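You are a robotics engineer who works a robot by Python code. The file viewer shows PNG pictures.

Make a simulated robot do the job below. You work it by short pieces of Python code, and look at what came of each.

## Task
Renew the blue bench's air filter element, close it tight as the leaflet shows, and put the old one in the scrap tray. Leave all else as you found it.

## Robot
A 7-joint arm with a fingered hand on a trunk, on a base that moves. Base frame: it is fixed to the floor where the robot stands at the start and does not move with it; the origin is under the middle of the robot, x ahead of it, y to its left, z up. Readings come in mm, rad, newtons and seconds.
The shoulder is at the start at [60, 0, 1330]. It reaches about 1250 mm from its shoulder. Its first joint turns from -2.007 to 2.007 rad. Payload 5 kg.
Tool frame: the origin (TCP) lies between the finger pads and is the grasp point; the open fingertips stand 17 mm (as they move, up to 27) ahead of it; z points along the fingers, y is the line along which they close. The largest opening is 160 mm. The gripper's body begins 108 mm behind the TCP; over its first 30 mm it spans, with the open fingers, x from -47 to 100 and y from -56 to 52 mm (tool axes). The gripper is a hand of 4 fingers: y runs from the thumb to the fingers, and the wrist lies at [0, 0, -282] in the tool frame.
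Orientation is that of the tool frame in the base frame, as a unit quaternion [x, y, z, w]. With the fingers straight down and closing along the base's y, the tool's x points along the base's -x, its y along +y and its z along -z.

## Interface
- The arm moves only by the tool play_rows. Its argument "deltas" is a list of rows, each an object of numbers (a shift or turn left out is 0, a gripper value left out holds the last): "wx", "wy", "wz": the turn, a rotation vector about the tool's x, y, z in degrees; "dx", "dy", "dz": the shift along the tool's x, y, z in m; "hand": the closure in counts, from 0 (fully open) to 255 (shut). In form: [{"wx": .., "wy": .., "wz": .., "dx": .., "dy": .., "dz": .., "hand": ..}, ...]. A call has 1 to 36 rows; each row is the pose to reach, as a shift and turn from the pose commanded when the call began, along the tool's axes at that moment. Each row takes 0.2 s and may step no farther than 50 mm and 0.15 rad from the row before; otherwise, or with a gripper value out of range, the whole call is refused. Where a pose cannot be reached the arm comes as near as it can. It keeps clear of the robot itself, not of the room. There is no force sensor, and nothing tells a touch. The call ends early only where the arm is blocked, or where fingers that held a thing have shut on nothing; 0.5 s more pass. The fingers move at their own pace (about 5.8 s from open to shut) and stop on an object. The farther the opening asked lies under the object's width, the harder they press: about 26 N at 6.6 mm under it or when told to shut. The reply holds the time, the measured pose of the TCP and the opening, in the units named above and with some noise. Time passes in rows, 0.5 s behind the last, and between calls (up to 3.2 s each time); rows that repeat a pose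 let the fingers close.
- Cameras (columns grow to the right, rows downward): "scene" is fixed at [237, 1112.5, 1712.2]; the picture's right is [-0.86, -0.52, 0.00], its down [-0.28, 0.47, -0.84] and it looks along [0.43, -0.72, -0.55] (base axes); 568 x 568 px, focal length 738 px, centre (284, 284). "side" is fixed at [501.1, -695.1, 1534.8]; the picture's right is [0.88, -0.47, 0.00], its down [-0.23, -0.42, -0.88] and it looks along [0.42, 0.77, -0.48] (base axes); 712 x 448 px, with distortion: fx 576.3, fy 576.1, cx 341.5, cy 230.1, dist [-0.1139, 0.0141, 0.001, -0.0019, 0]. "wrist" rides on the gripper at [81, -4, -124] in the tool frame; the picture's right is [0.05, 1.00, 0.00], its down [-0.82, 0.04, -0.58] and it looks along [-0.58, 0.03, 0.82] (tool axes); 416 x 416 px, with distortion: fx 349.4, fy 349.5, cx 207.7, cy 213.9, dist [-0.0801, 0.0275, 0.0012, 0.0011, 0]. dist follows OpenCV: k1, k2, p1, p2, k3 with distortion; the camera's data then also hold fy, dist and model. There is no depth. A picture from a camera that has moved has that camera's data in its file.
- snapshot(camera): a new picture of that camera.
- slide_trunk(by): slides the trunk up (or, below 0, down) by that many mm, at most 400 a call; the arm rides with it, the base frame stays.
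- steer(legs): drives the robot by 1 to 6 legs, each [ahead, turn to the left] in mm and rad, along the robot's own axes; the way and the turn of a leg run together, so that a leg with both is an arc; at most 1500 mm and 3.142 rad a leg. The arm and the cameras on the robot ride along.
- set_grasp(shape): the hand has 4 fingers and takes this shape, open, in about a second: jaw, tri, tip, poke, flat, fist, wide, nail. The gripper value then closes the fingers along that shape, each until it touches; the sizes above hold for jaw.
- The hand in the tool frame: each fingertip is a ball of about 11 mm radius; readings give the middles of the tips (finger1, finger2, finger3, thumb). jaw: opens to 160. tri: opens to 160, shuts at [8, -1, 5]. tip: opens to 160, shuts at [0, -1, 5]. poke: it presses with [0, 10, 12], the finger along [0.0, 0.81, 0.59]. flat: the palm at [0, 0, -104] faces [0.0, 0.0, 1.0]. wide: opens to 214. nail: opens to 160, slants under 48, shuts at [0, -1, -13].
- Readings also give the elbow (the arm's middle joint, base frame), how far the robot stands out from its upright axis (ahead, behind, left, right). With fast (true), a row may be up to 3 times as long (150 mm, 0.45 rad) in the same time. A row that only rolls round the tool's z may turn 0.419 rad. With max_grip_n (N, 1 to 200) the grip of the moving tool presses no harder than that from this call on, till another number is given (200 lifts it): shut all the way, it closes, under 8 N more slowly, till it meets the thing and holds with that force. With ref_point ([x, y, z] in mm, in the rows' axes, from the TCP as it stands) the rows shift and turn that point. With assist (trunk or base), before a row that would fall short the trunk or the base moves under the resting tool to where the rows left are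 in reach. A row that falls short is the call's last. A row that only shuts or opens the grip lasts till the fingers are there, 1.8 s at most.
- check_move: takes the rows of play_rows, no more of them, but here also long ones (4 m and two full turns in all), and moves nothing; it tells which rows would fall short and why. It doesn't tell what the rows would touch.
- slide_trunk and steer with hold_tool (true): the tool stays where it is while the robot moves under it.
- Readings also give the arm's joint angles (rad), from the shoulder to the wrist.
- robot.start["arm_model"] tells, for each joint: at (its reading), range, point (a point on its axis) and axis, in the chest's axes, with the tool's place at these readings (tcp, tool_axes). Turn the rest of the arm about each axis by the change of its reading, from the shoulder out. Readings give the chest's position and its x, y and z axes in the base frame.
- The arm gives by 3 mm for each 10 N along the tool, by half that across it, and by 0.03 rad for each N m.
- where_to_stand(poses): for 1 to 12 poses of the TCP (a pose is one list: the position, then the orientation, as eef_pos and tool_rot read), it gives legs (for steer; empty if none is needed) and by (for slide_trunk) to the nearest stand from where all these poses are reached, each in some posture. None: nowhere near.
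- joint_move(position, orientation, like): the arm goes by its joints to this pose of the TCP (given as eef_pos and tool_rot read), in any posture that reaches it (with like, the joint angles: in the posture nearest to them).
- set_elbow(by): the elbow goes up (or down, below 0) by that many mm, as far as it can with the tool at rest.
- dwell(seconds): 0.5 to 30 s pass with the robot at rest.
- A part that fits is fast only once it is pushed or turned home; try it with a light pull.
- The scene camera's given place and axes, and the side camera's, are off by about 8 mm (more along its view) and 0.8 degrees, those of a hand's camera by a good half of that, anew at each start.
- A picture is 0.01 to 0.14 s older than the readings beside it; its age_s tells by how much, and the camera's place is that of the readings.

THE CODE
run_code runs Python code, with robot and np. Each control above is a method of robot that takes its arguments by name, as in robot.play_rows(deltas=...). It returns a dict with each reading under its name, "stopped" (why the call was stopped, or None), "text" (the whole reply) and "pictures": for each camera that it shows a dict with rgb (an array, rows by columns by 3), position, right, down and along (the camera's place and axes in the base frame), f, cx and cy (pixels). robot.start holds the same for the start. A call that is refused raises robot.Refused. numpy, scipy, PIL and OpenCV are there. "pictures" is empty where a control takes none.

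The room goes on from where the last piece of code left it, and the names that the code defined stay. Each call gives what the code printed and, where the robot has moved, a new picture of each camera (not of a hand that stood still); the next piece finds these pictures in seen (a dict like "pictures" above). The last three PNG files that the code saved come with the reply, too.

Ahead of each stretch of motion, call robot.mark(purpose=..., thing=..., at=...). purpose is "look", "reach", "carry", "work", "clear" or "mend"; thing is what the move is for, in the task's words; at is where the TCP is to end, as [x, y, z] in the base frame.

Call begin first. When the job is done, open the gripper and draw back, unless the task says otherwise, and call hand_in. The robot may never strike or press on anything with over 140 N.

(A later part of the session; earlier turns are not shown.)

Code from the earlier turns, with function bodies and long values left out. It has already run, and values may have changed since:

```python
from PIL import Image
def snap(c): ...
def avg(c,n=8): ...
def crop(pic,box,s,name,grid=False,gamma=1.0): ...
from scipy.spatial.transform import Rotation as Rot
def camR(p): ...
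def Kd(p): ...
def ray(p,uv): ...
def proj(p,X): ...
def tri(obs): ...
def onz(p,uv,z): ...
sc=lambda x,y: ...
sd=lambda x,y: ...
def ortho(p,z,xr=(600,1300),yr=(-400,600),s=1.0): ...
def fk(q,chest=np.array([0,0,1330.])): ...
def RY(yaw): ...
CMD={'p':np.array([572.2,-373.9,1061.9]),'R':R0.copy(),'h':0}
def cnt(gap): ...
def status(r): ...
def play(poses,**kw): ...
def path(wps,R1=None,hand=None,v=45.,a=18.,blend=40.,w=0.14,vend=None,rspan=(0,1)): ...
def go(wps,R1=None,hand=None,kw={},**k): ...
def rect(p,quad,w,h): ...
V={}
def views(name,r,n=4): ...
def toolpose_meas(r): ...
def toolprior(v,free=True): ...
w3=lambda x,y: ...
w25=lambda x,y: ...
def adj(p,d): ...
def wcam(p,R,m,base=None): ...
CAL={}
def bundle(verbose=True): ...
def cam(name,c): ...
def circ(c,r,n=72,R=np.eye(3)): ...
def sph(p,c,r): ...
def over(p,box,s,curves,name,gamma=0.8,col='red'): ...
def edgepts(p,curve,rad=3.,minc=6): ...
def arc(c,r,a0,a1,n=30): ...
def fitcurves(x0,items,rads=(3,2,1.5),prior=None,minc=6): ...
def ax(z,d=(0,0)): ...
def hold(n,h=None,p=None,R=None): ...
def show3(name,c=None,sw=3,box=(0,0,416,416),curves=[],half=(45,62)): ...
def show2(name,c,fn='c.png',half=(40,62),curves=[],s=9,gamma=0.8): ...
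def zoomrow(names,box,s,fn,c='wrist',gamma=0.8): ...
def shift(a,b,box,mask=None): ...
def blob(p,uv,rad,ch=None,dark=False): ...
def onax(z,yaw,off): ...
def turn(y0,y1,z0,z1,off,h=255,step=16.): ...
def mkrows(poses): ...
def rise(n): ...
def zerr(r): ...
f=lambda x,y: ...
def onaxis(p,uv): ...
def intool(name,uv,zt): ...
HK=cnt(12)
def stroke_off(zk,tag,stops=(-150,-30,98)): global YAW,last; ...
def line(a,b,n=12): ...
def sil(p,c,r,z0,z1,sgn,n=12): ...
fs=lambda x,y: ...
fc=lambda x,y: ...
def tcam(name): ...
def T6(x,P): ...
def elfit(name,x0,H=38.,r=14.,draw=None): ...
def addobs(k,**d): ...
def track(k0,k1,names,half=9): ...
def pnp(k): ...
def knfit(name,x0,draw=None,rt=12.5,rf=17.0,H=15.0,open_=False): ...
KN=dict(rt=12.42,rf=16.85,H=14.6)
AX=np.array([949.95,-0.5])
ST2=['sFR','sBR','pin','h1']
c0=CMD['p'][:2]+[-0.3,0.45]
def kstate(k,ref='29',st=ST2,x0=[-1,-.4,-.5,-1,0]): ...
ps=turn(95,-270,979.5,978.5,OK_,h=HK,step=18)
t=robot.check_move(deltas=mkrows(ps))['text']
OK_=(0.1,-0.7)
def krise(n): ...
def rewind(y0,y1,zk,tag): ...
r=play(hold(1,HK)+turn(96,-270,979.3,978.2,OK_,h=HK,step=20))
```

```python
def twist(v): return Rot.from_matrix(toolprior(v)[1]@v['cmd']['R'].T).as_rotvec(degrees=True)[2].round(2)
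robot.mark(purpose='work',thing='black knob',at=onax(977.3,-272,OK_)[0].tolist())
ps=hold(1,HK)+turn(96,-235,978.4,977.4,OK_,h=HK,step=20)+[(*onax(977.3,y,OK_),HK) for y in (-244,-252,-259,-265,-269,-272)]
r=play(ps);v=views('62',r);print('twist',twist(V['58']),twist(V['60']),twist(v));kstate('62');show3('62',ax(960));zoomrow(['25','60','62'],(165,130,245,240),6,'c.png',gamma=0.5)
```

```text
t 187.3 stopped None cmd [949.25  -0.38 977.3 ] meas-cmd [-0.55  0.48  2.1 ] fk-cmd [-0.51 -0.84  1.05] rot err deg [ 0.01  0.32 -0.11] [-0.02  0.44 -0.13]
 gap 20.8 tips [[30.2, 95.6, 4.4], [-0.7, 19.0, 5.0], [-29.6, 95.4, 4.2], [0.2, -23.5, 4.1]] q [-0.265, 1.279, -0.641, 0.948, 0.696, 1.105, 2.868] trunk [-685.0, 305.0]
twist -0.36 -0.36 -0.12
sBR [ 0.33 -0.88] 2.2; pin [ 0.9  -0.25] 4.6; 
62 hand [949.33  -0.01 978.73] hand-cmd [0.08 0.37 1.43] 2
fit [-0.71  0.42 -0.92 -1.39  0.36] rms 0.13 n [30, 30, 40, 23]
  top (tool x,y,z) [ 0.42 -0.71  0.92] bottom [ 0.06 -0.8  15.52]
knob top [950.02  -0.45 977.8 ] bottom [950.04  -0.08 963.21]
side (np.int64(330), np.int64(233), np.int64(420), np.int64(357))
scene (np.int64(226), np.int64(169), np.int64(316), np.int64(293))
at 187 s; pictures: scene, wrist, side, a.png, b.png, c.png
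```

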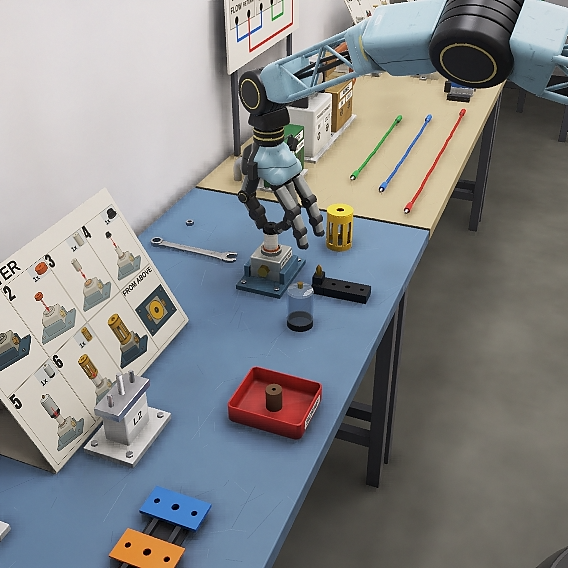

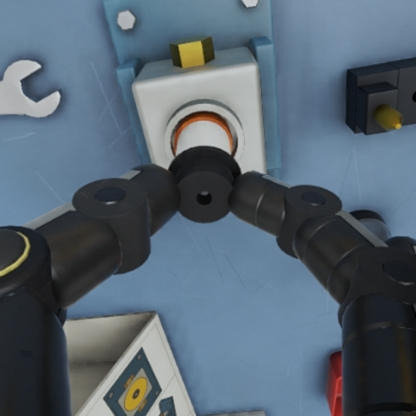

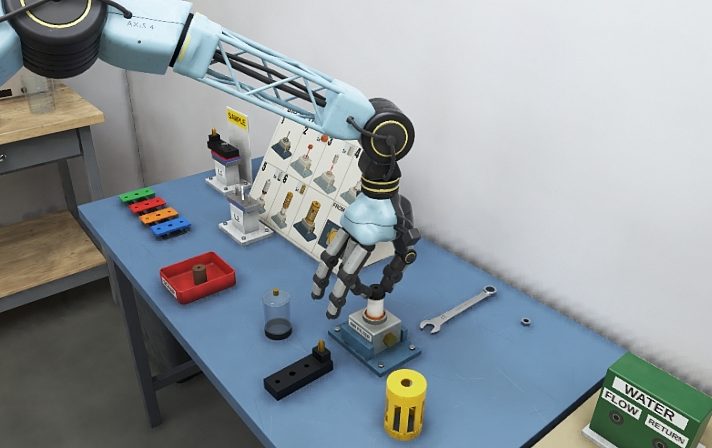

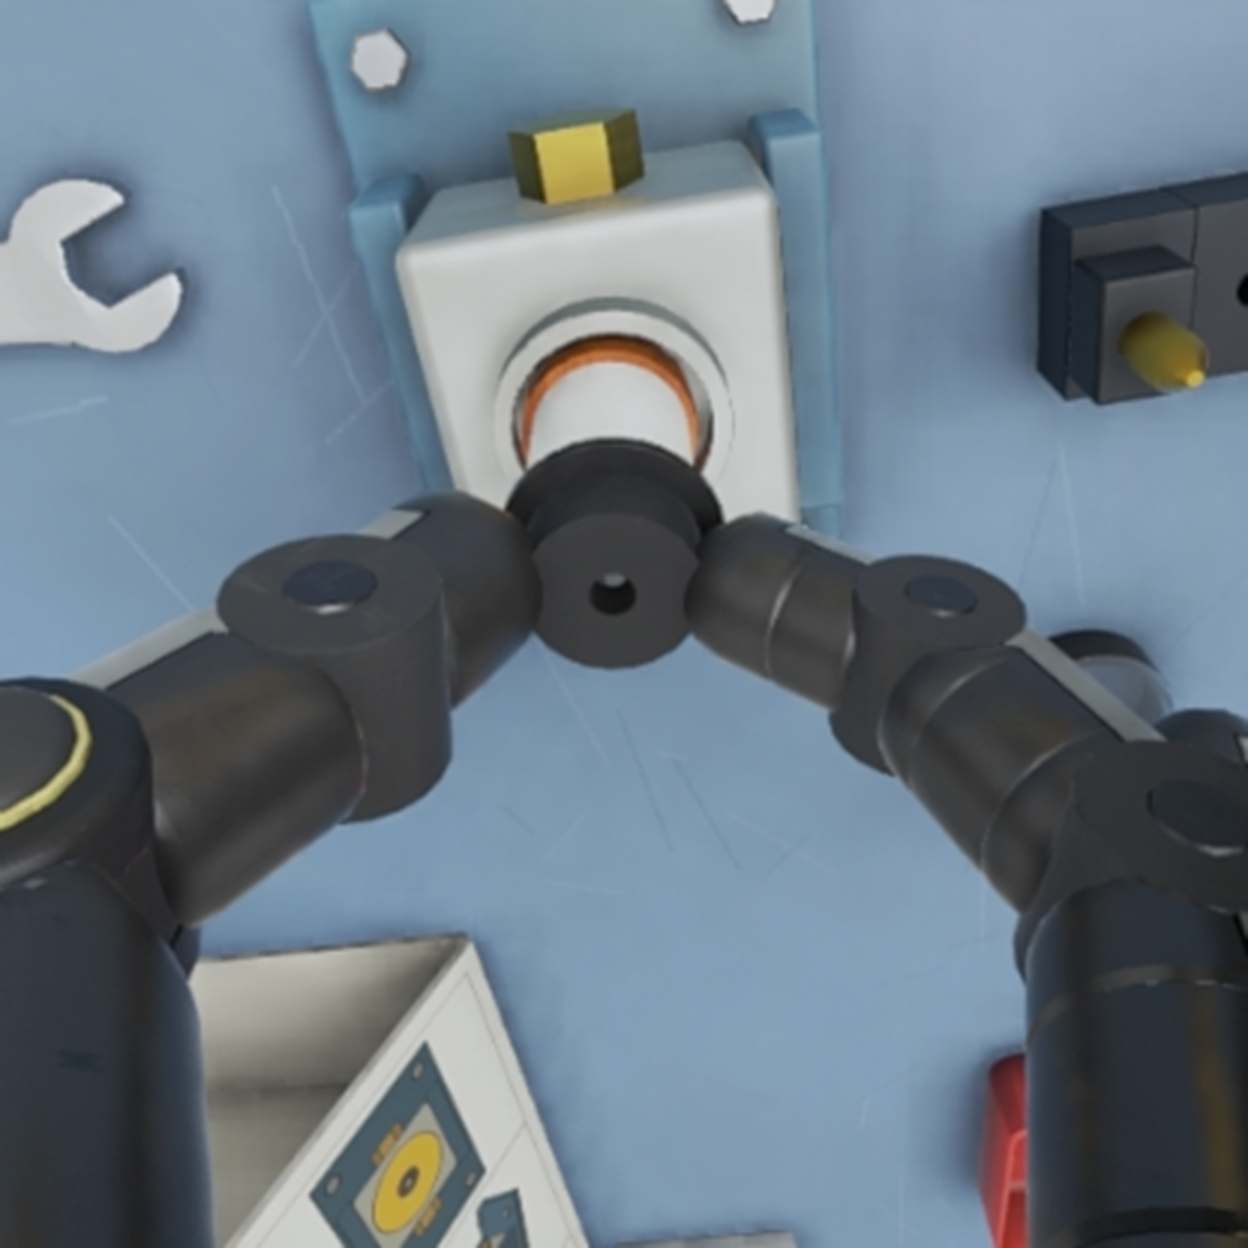

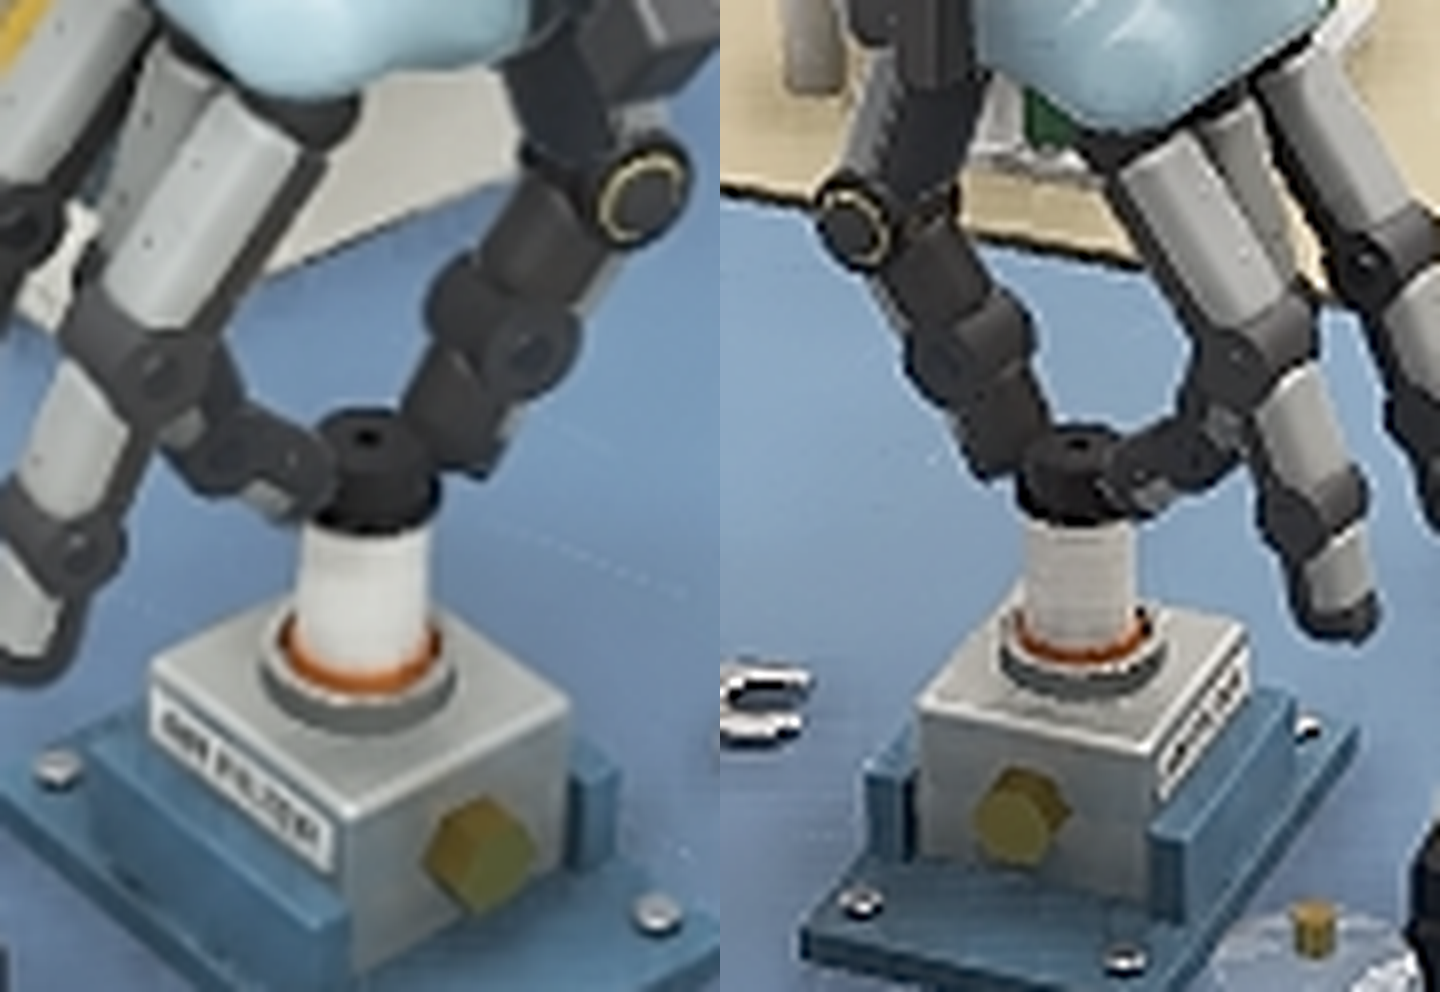

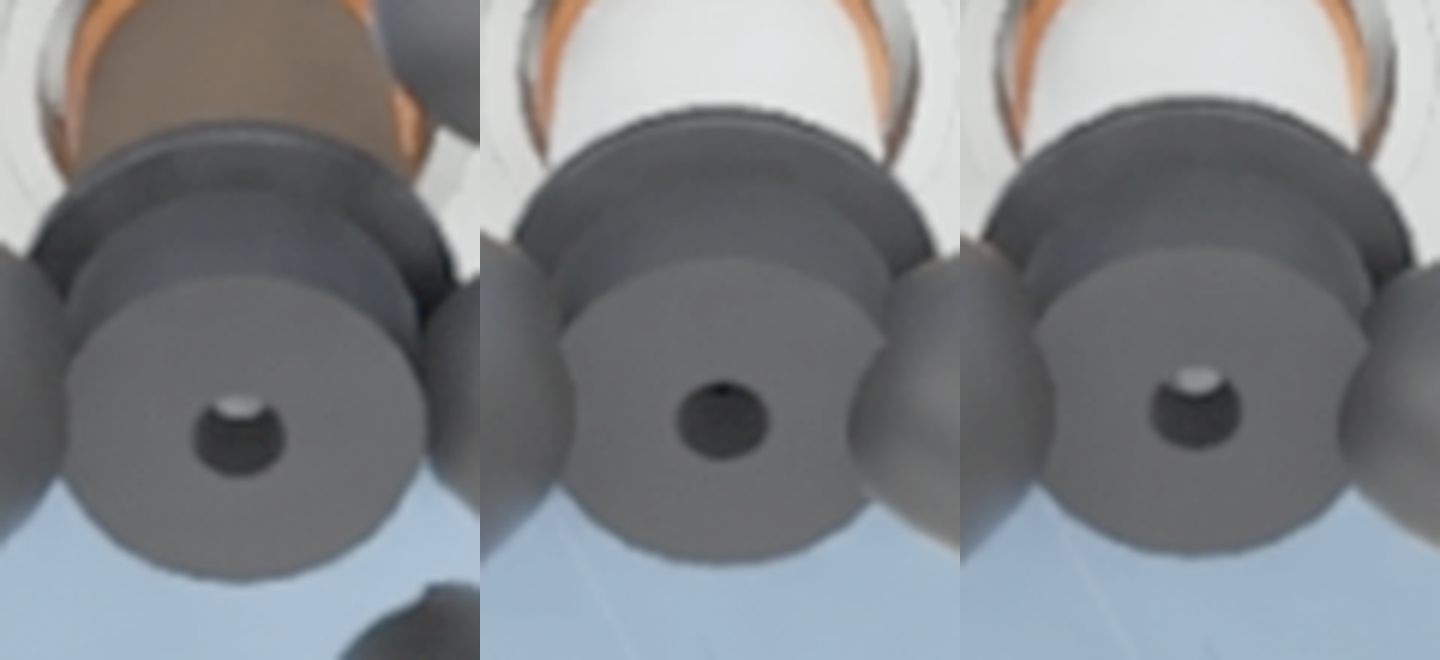

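```python
for k in V:
    v=V[k]
    try:
        yaw=np.degrees(np.arctan2(*(v['cmd']['R']@RY(0).T)[[1,0],0]))
        print(k,v['cmd']['p'].round(1),round(yaw),round(v['cmd']['h']),'gap',v['r'].get('finger_gap'),'tw',twist(v))
    except Exception as e: print(k,e)
print(V['62']['r']['text'])
show3('62',ax(965))
```

```text
0 'h'
1 [ 815.  -55. 1085.] -12 104 gap 93.4 tw 0.14
2 [ 942.   -2. 1060.] -90 112 gap 89.1 tw -0.08
3 [951.4  -1.  991. ] -90 255 gap 43.7 tw -0.06
4 [951.4  -1.  997. ] -90 255 gap 43.2 tw -0.01
5 [ 890.  -190.   929.5] -90 255 gap 43.2 tw -0.01
6 [ 890.  -190.   929.5] -90 134 gap 78.9 tw -0.01
7 [951.4  -1.  983. ] -90 147 gap 67.7 tw -0.02
8 [951.4  -1.  978. ] -90 255 gap 32.7 tw -0.07
9 [951.4  -1.  984. ] -90 255 gap 32.6 tw -0.1
10 [951.4  -1.  981. ] -50 255 gap 31.8 tw 0.11
11 [949.1  -1.6 982.2] 75 255 gap 31.2 tw -0.03
12 [949.5  -1.8 982.5] 100 255 gap 31.7 tw 0.05
13 [949.   -1.4 979.5] 110 143 gap 71.1 tw -0.05
14 [949.   -1.4 979.5] 110 255 gap 34.2 tw -0.1
15 [950.6  -1.5 983.5] -150 255 gap 33.0 tw -0.01
16 [950.7  -0.2 984.2] -70 255 gap 33.3 tw 0.06
17 [949.1   0.5 985. ] 25 255 gap 33.3 tw -0.04
18 [948.9  -0.8 985.7] 100 255 gap 33.2 tw 0.06
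19 [949.1  -0.7 982.7] 110 255 gap 31.3 tw 0.13
20 [950.   -1.1 986.6] -170 255 gap 30.9 tw 0.13
21 [950.4   0.2 987.6] -60 255 gap 30.5 tw 0.2
22 [805.  120.  916.9] -110 255 gap 30.5 tw 0.22
23 [805.  120.  916.9] -110 147 gap 76.7 tw 0.22
24 [ 949.1   -0.7 1005. ] 110 185 gap 43.1 tw -0.03
25 [949.2  -0.5 977. ] 110 239 gap 21.1 tw 0.01
26 [949.2  -0.5 980. ] 110 239 gap 18.7 tw -0.0
27 [950.3  -0.6 979. ] -120 255 gap 13.2 tw 0.01
28 [951.4   0.1 979.8] 95 255 gap 12.8 tw -0.17
29 [949.5  -0.  981. ] 95 0 gap 159.5 tw -0.14
30 [949.2  -0.1 978.5] 105 194 gap 38.8 tw -0.06
31 [949.2  -0.1 978.5] 105 255 gap 22.8 tw 0.08
32 [950.3  -0.6 981. ] -90 255 gap 19.5 tw 0.18
33 [949.3  -0.1 982.3] 98 255 gap 20.0 tw 0.13
34 [949.2  -0.1 979.5] 105 194 gap 40.7 tw -0.19
35 [949.6  -0.8 982.8] -170 236 gap 23.8 tw 0.28
36 [950.3  -0.1 983.2] -35 236 gap 23.7 tw 0.32
37 [949.3  -0.1 983.6] 98 236 gap 23.5 tw -0.07
38o [949.2  -0.1 980.2] 105 194 gap 38.6 tw -0.56
38a [949.8  -0.9 983.9] -150 236 gap 21.3 tw 0.13
39 [ 949.4   -0.9 1003. ] -150 236 gap 21.6 tw -0.16
40 [925. 140. 869.] -90 236 gap 21.6 tw -0.3
41 [925. 140. 869.] -90 185 gap 40.3 tw -0.3
42 [950.2  -0.5 955.5] -90 185 gap 44.2 tw -0.32
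43 [949.6  -0.5 955.5] -90 228 gap 24.5 tw -0.34
44 [ 949.6   -0.5 1012. ] -90 228 gap 24.4 tw -0.32
45 [727. 343. 887.] -82 228 gap 24.4 tw 0.04
46 [727. 343. 886.] -82 186 gap 45.0 tw 0.08
47 [876.4 275.1 884. ] -135 185 gap 44.9 tw 0.05
48 [872.7 276.6 884. ] -135 228 gap 27.4 tw 0.06
49 [ 949.9   -0.3 1012. ] -90 228 gap 27.4 tw -0.36
50 [ 951.    -1.9 1006. ] -90 228 gap 27.4 tw -0.31
51 [951.   -1.9 997. ] -90 228 gap 27.4 tw -0.31
52 [950.7  -1.9 955.3] -90 228 gap 27.3 tw -0.32
53 [950.7  -1.9 955.3] -90 185 gap 44.2 tw -0.29
54 [926.3 138.6 872. ] 0 185 gap 44.1 tw 0.01
55 [923.3 139.8 868.3] 0 236 gap 28.2 tw -0.05
56 [948.9  -1.1 993. ] 95 236 gap 28.0 tw -0.3
57 [948.6  -0.6 979.7] 95 236 gap 28.1 tw -0.26
58 [948.8  -0.8 978.5] 90 236 gap 27.4 tw -0.36
59 [949.2  -0.5 979.5] 96 194 gap 36.9 tw 0.24
60 [949.2  -0.4 978.2] 90 236 gap 19.6 tw -0.36
61 [949.2  -0.5 978.5] 96 194 gap 37.1 tw 0.17
62 [949.3  -0.4 977.3] 88 236 gap 20.8 tw -0.12
clock: 187.3
eef_pos: [948.7, 0.1, 979.4]
tool_rot: [-0.694, 0.72, 0.002, -0.002]
finger_gap: 20.8
shape: tip
fingertips: [[30.2, 95.6, 4.4], [-0.7, 19.0, 5.0], [-29.6, 95.4, 4.2], [0.2, -23.5, 4.1]]
joint angles: [-0.265, 1.279, -0.641, 0.948, 0.696, 1.105, 2.868]
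elbow: [538.1, 104.1, 1441.4]
joints allow a turn about the tool's z of: [0.175, -6.283]
trunk travel left (down, up): [-685.0, 305.0]
robot x, y, heading: [1.3, 1.2, 0.002]
stands out: [1028.0, 310.0, 350.0, 350.0]
chest position: [0.5, 0.7, 1329.9]
chest axes: [[1.0, 0.0, 0.0], [0.0, 1.0, -0.0006], [0.0, 0.0006, 1.0]]
side (np.int64(330), np.int64(231), np.int64(420), np.int64(355))
scene (np.int64(225), np.int64(167), np.int64(315), np.int64(291))
at 187 s; pictures: a.png, b.png
```

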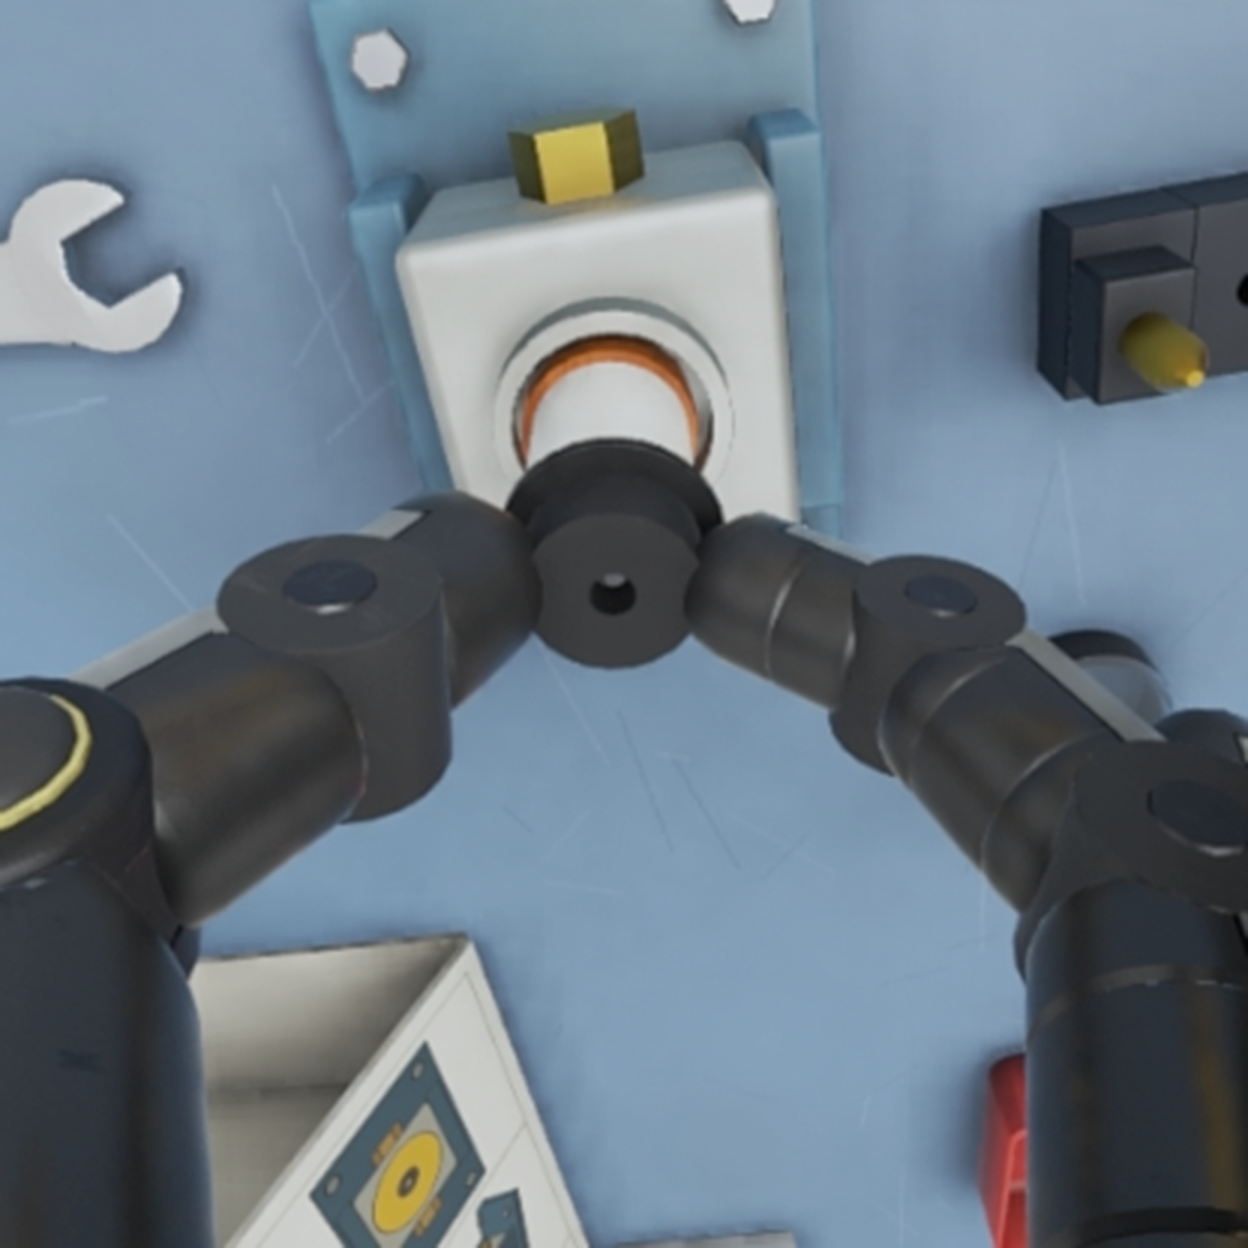

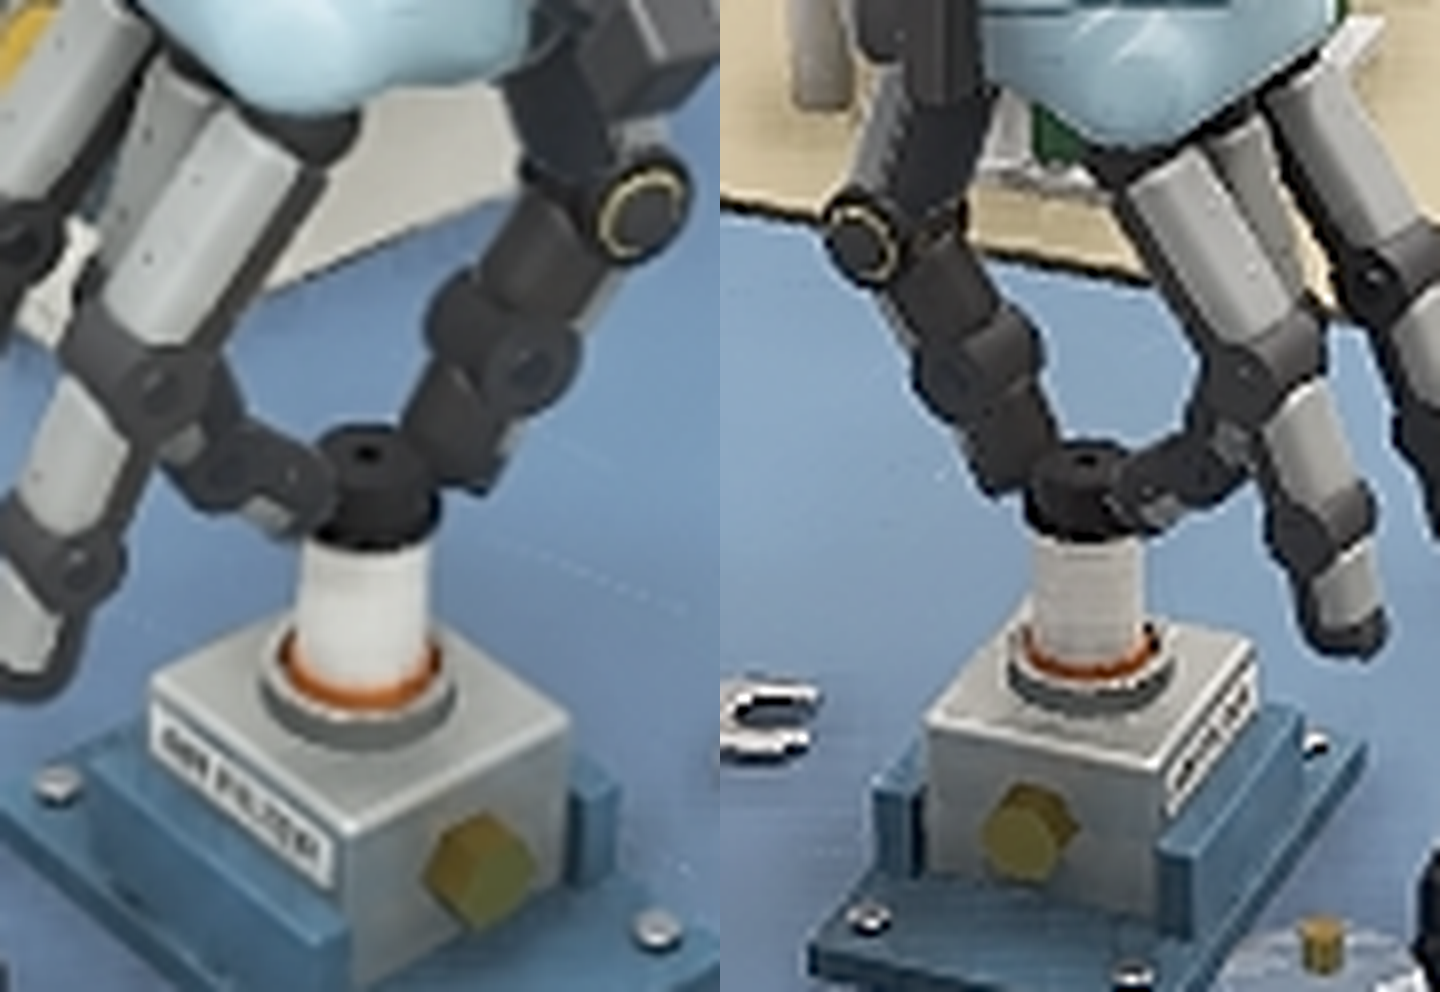

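```python
rewind(-272,-140,977.5,'63')
robot.mark(purpose='work',thing='black knob',at=onax(977.3,-230,OK_)[0].tolist())
r=play(hold(1,HK)+turn(-140,-230,977.5,977.3,OK_,h=HK,step=16))
v=views('64',r);print('twist',twist(v),r['fingertips'],r['finger_gap'])
show3('64',ax(965))
```

```text
t 188.9 stopped None cmd [949.25  -0.38 977.5 ] meas-cmd [ 0.45 -0.92 -1.4 ] fk-cmd [-0.48 -2.32 -1.09] rot err deg [0.   0.16 0.06] [-0.11  0.14  0.08]
 gap 39.7 tips [[29.8, 119.5, -10.1], [-0.5, 30.2, 5.7], [-29.5, 121.4, -12.1], [-0.5, -32.4, 4.8]] q [-0.265, 1.278, -0.639, 0.955, 0.696, 1.094, 2.861] trunk [-685.0, 305.0]
t 190.9 stopped None cmd [950.32  -1.1  977.5 ] meas-cmd [2.58 0.6  1.4 ] fk-cmd [ 0.68  1.39 -0.81] rot err deg [-0.28 -0.23 -0.01] [-0.14 -0.22  0.1 ]
 gap 39.8 tips [[30.0, 125.3, -14.6], [-0.5, 30.2, 5.7], [-30.3, 124.1, -14.7], [-0.5, -32.4, 4.8]] q [-0.105, 1.206, -0.237, 0.953, 0.26, 1.004, 0.749] trunk [-685.0, 305.0]
63 knob rise mm side 0.08 scene -11.84
t 193.5 stopped None cmd [949.35  -0.87 977.3 ] meas-cmd [ 1.05 -0.13  1.8 ] fk-cmd [0.82 0.51 1.31] rot err deg [-0.3  -0.11  0.31] [-0.26 -0.1   0.36]
 gap 22.8 tips [[29.2, 94.1, 4.1], [-0.3, 20.3, 4.9], [-29.9, 94.3, 3.6], [-0.1, -22.2, 3.0]] q [-0.23, 1.251, -0.538, 0.955, 0.585, 1.063, 2.171] trunk [-685.0, 305.0]
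twist 0.28 [[29.2, 94.1, 4.1], [-0.3, 20.3, 4.9], [-29.9, 94.3, 3.6], [-0.1, -22.2, 3.0]] 22.8
side (np.int64(330), np.int64(231), np.int64(420), np.int64(355))
scene (np.int64(225), np.int64(167), np.int64(315), np.int64(291))
at 194 s; pictures: scene, wrist, side, a.png, b.png
```

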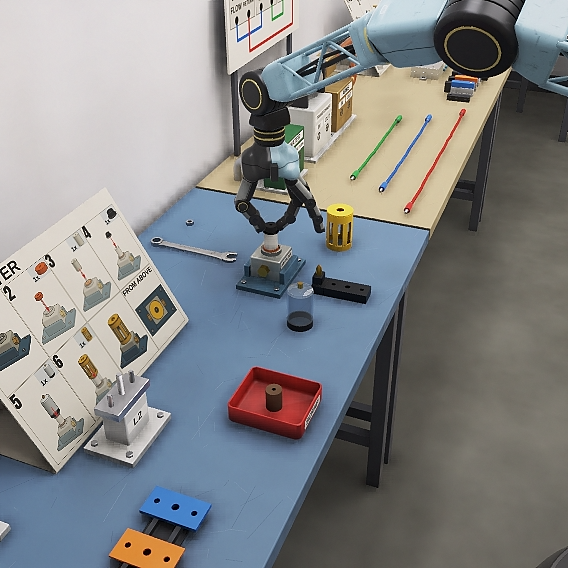

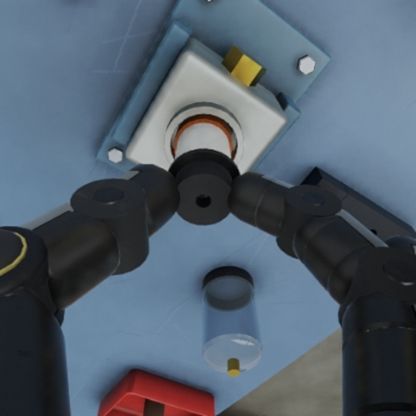

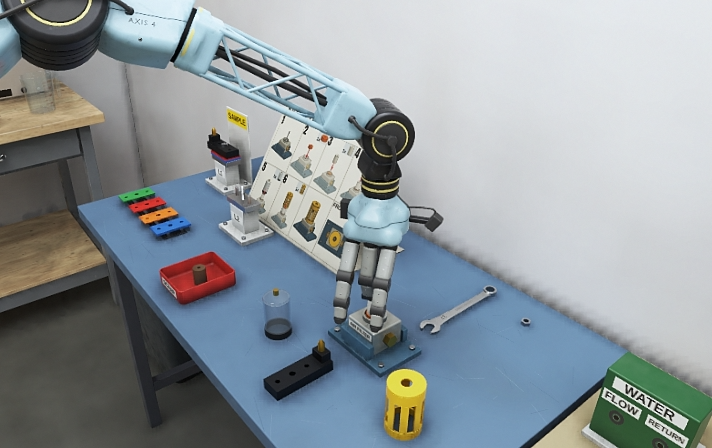

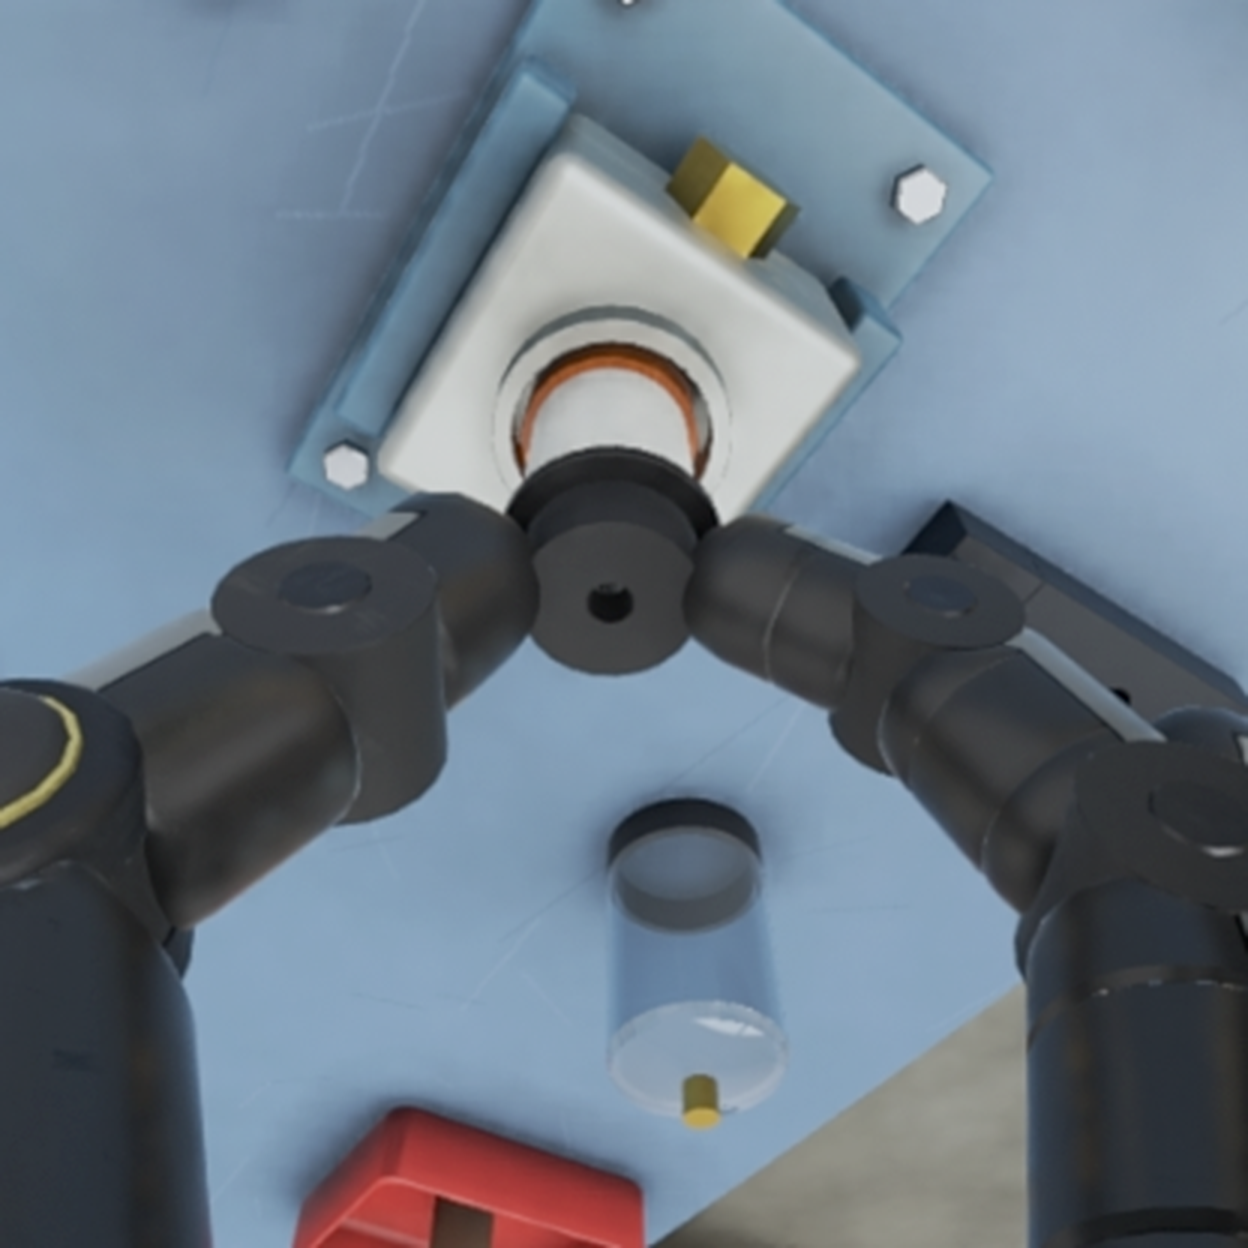

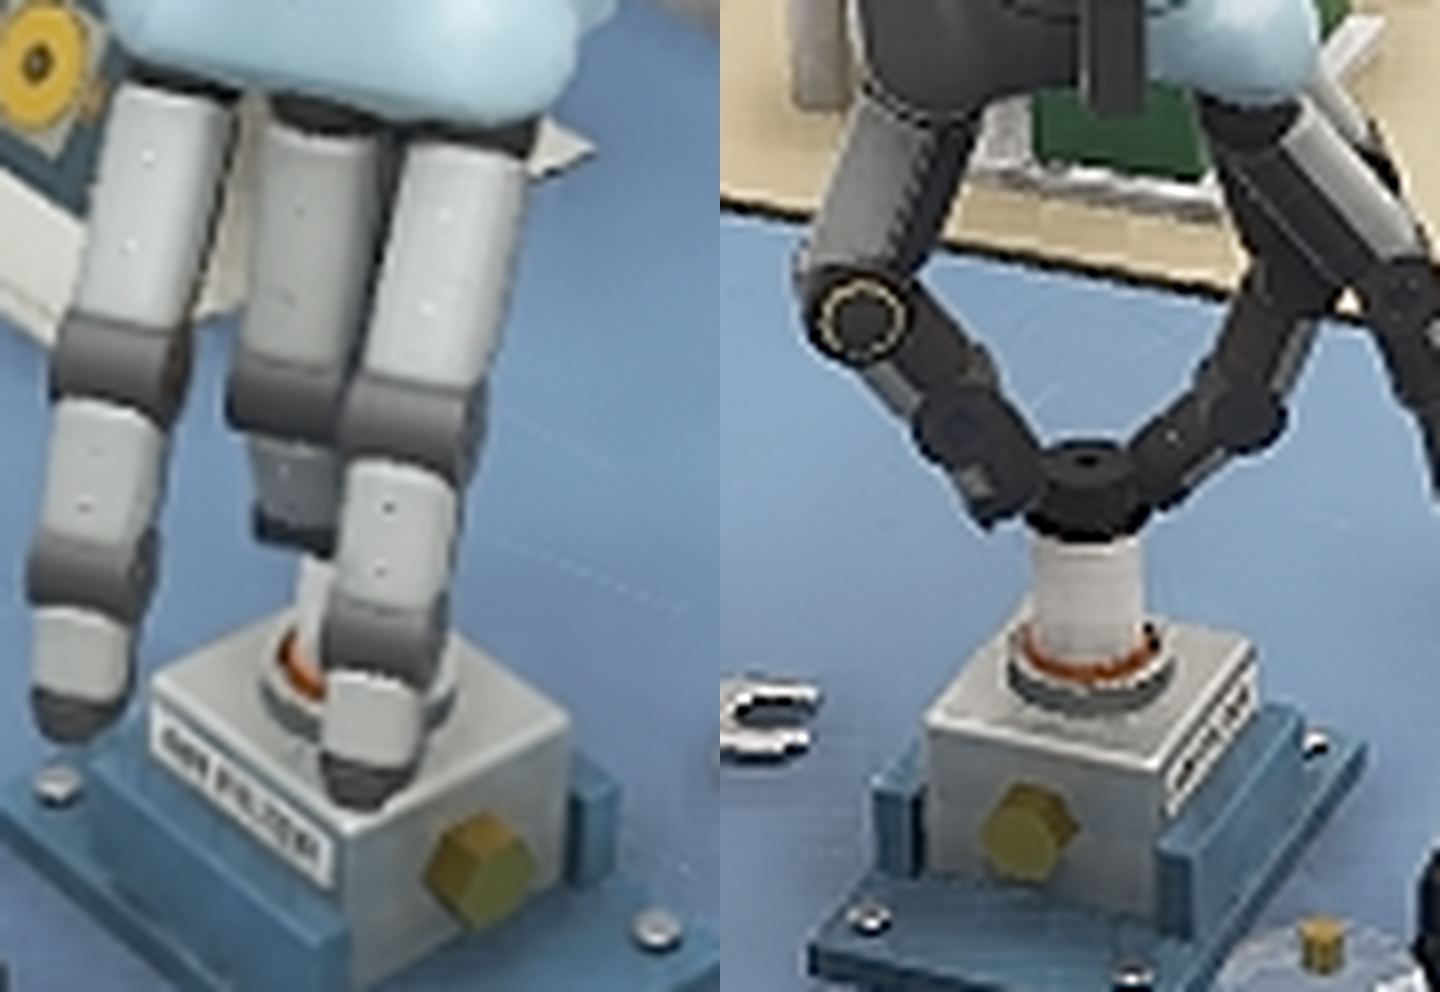

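```python
import cv2
def topview(name,z=977.4,c=AX,half=18,s=14,camn='wrist'):
    q=cam(name,camn);g=np.arange(-half*s,half*s)/s
    X,Y=np.meshgrid(g,g);P=np.stack([c[0]-Y,c[1]-X,np.full_like(X,z)],-1).reshape(-1,3)
    uv=proj(q,P).reshape(*X.shape,2).astype(np.float32)
    return cv2.remap(np.asarray(q['rgb'],np.float32),uv[...,0],uv[...,1],cv2.INTER_CUBIC)
ims=[]
for n in ['25','60','61','62','63','64']:
    t=topview(n).mean(2);m=np.median(t[200:300,150:200]);ims.append(np.clip((t-m)*12+128,0,255).astype(np.uint8))
Image.fromarray(np.vstack([np.hstack(ims[:3]),np.hstack(ims[3:])])).save('a.png')
```

```text
at 194 s; pictures: a.png
```

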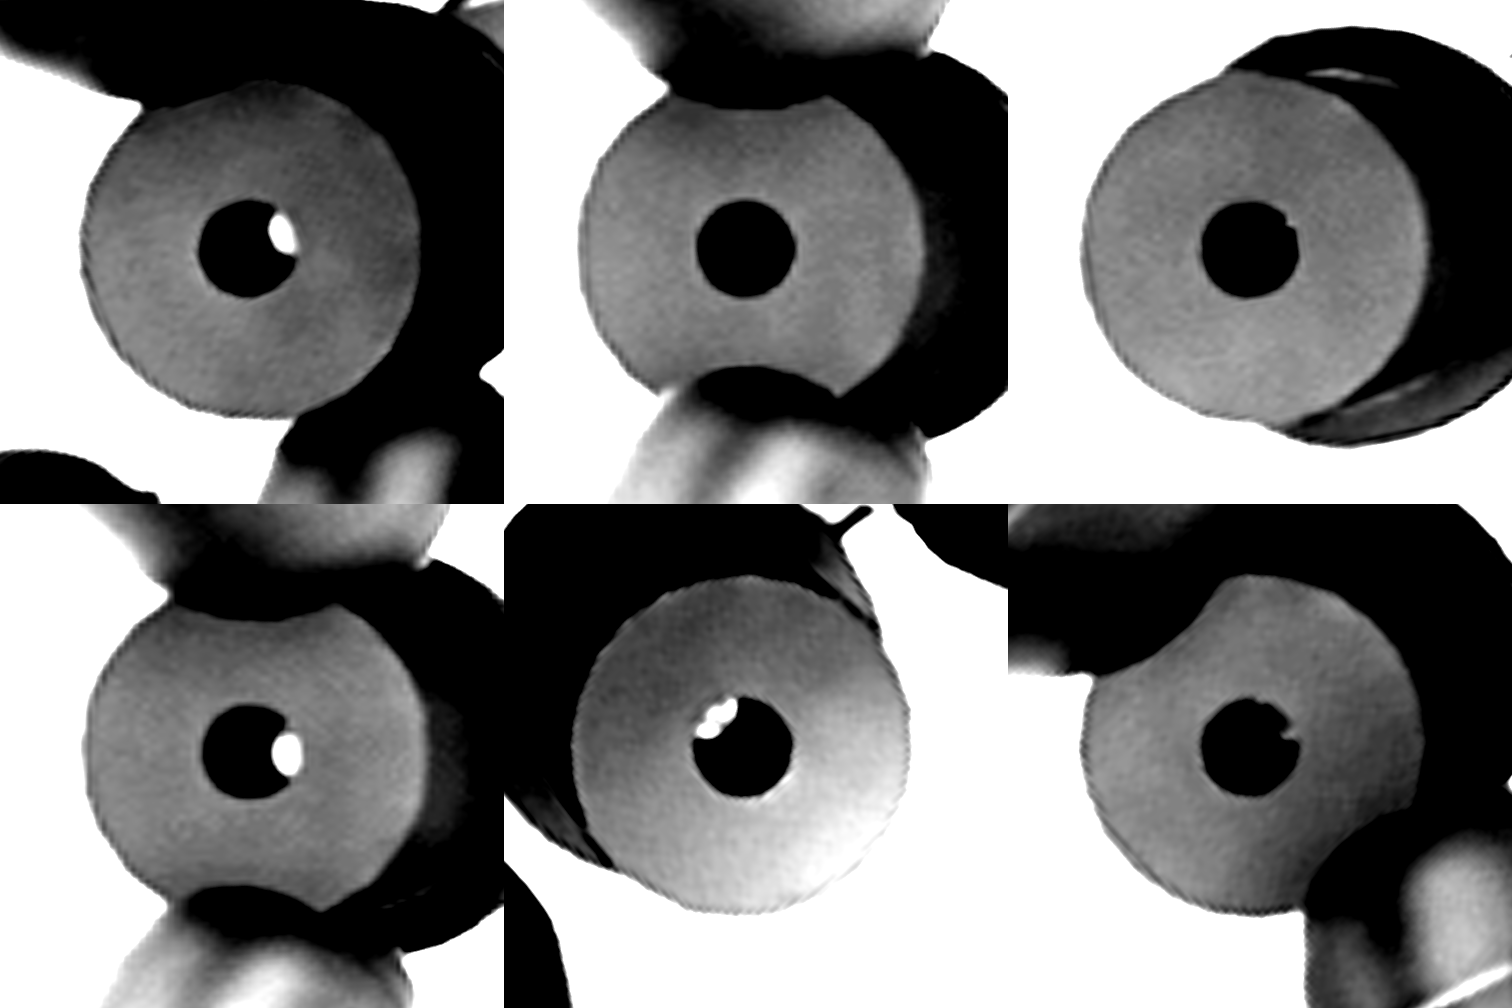

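```python
from scipy import ndimage as ndi
def rimprofile(name,z=977.4,r0=12.,dr=1.3,c=None,camn='wrist'):
    q=cam(name,camn);c=np.array(AX[:2] if c is None else c,float);img=np.asarray(q['rgb'],float).mean(2)
    th=np.radians(np.arange(0,360,1.0));rr=np.arange(-dr,dr,0.02)+r0
    for it in range(2):
        P=np.stack([c[0]+np.outer(np.cos(th),rr),c[1]+np.outer(np.sin(th),rr),np.full((len(th),len(rr)),z)],-1)
        uv=proj(q,P.reshape(-1,3));I=ndi.map_coordinates(img,[uv[:,1],uv[:,0]],order=3).reshape(len(th),-1)
        G=np.abs(np.gradient(ndi.gaussian_filter(I,(1,6),mode=('wrap','nearest')),axis=1));k=G.argmax(1);R=rr[k];S=G.max(1)
        ok=S>0.1
        for j in range(5):
            A=np.c_[np.ones(360),np.cos(th),np.sin(th),np.cos(2*th),np.sin(2*th)]
            co=np.linalg.lstsq(A[ok],R[ok],rcond=None)[0];res=R-A@co;ok=(S>0.1)&(np.abs(res)<max(0.3,0.9-0.2*j))
        c=c+co[1:3]
    return th,res,ok,S
def phase(name,N=None,**kw):
    th,res,ok,S=rimprofile(name,**kw)
    w=ok*np.minimum(S,0.8);lp=ndi.gaussian_filter1d(res*w,9,mode='wrap')/np.maximum(ndi.gaussian_filter1d(w,9,mode='wrap'),1e-6);e=(res-lp)*w
    F={n:(e*np.exp(1j*n*th)).sum()/w.sum()*2 for n in range(10,41)}
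    b=sorted(F,key=lambda n:-abs(F[n]))[:3]
    print(name,[(n,round(abs(F[n]),3)) for n in b],'' if N is None else ('amp %.3f phase %.1f'%(abs(F[N]),np.degrees(np.angle(F[N]))/N)))
for n,z in [('24',977.4),('25',977.4),('59',979.5),('60',978.5),('61',978.5),('62',977.5),('63',977.5),('64',977.4)]: phase(n,N=20,z=z)
```

```text
24 [(24, np.float64(0.052)), (25, np.float64(0.025)), (23, np.float64(0.024))] amp 0.014 phase 2.8
25 [(24, np.float64(0.038)), (25, np.float64(0.024)), (28, np.float64(0.016))] amp 0.008 phase 1.3
59 [(24, np.float64(0.037)), (17, np.float64(0.021)), (11, np.float64(0.016))] amp 0.014 phase 8.3
60 [(24, np.float64(0.033)), (23, np.float64(0.031)), (16, np.float64(0.023))] amp 0.011 phase 7.7
61 [(24, np.float64(0.03)), (19, np.float64(0.019)), (10, np.float64(0.019))] amp 0.006 phase 0.4
62 [(24, np.float64(0.039)), (12, np.float64(0.029)), (26, np.float64(0.022))] amp 0.018 phase -8.9
63 [(12, np.float64(0.033)), (24, np.float64(0.026)), (18, np.float64(0.024))] amp 0.003 phase -8.8
64 [(24, np.float64(0.038)), (25, np.float64(0.025)), (22, np.float64(0.024))] amp 0.014 phase 4.1
at 194 s; pictures: none, as the robot has not moved
```

```python
for n,z in [('24',977.4),('25',977.4),('58',979.5),('59',979.5),('60',978.5),('61',978.5),('62',977.5),('63',977.5),('64',977.4)]: phase(n,N=24,z=z)
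v=views('64',{**V['64']['r']},n=12);phase('64',N=24);print(twist(v))
```

```text
24 [(24, np.float64(0.052)), (25, np.float64(0.025)), (23, np.float64(0.024))] amp 0.052 phase -6.6
25 [(24, np.float64(0.038)), (25, np.float64(0.024)), (28, np.float64(0.016))] amp 0.038 phase -6.6
58 [(24, np.float64(0.032)), (18, np.float64(0.031)), (25, np.float64(0.023))] amp 0.032 phase 2.4
59 [(24, np.float64(0.037)), (17, np.float64(0.021)), (11, np.float64(0.016))] amp 0.037 phase 1.8
60 [(24, np.float64(0.033)), (23, np.float64(0.031)), (16, np.float64(0.023))] amp 0.033 phase -0.2
61 [(24, np.float64(0.03)), (19, np.float64(0.019)), (10, np.float64(0.019))] amp 0.030 phase -0.4
62 [(24, np.float64(0.039)), (12, np.float64(0.029)), (26, np.float64(0.022))] amp 0.039 phase -1.6
63 [(12, np.float64(0.033)), (24, np.float64(0.026)), (18, np.float64(0.024))] amp 0.026 phase -2.5
64 [(24, np.float64(0.038)), (25, np.float64(0.025)), (22, np.float64(0.024))] amp 0.038 phase 0.7
64 [(24, np.float64(0.035)), (22, np.float64(0.026)), (25, np.float64(0.024))] amp 0.035 phase 0.6
0.28
at 194 s; pictures: none, as the robot has not moved
```

```python
robot.mark(purpose='work',thing='black knob',at=onax(977.2,-267.5,OK_)[0].tolist())
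r=play(turn(-230,-267.5,977.3,977.2,OK_,h=HK,step=13))
v=views('65',r,n=10);print('twist',twist(v),r['fingertips'],r['finger_gap']);phase('65',N=24)
show3('65',ax(965))
```

```text
t 194.8 stopped None cmd [949.25  -0.43 977.2 ] meas-cmd [ 0.35 -7.97 -0.1 ] fk-cmd [-0.48 -6.13  0.57] rot err deg [-0.65  0.15 -0.39] [-0.61  0.24 -0.25]
 gap 21.3 tips [[29.2, 94.1, 4.1], [-0.1, 18.3, 5.2], [-29.9, 94.3, 3.6], [0.0, -19.8, 2.6]] q [-0.264, 1.278, -0.642, 0.953, 0.688, 1.096, 2.791] trunk [-685.0, 305.0]
twist -0.39 [[29.2, 94.1, 4.1], [-0.1, 18.3, 5.2], [-29.9, 94.3, 3.6], [0.0, -19.8, 2.6]] 21.3
65 [(12, np.float64(0.031)), (24, np.float64(0.03)), (13, np.float64(0.023))] amp 0.030 phase -1.8
side (np.int64(330), np.int64(231), np.int64(420), np.int64(355))
scene (np.int64(225), np.int64(167), np.int64(315), np.int64(291))
at 195 s; pictures: scene, wrist, side, a.png, b.png
```

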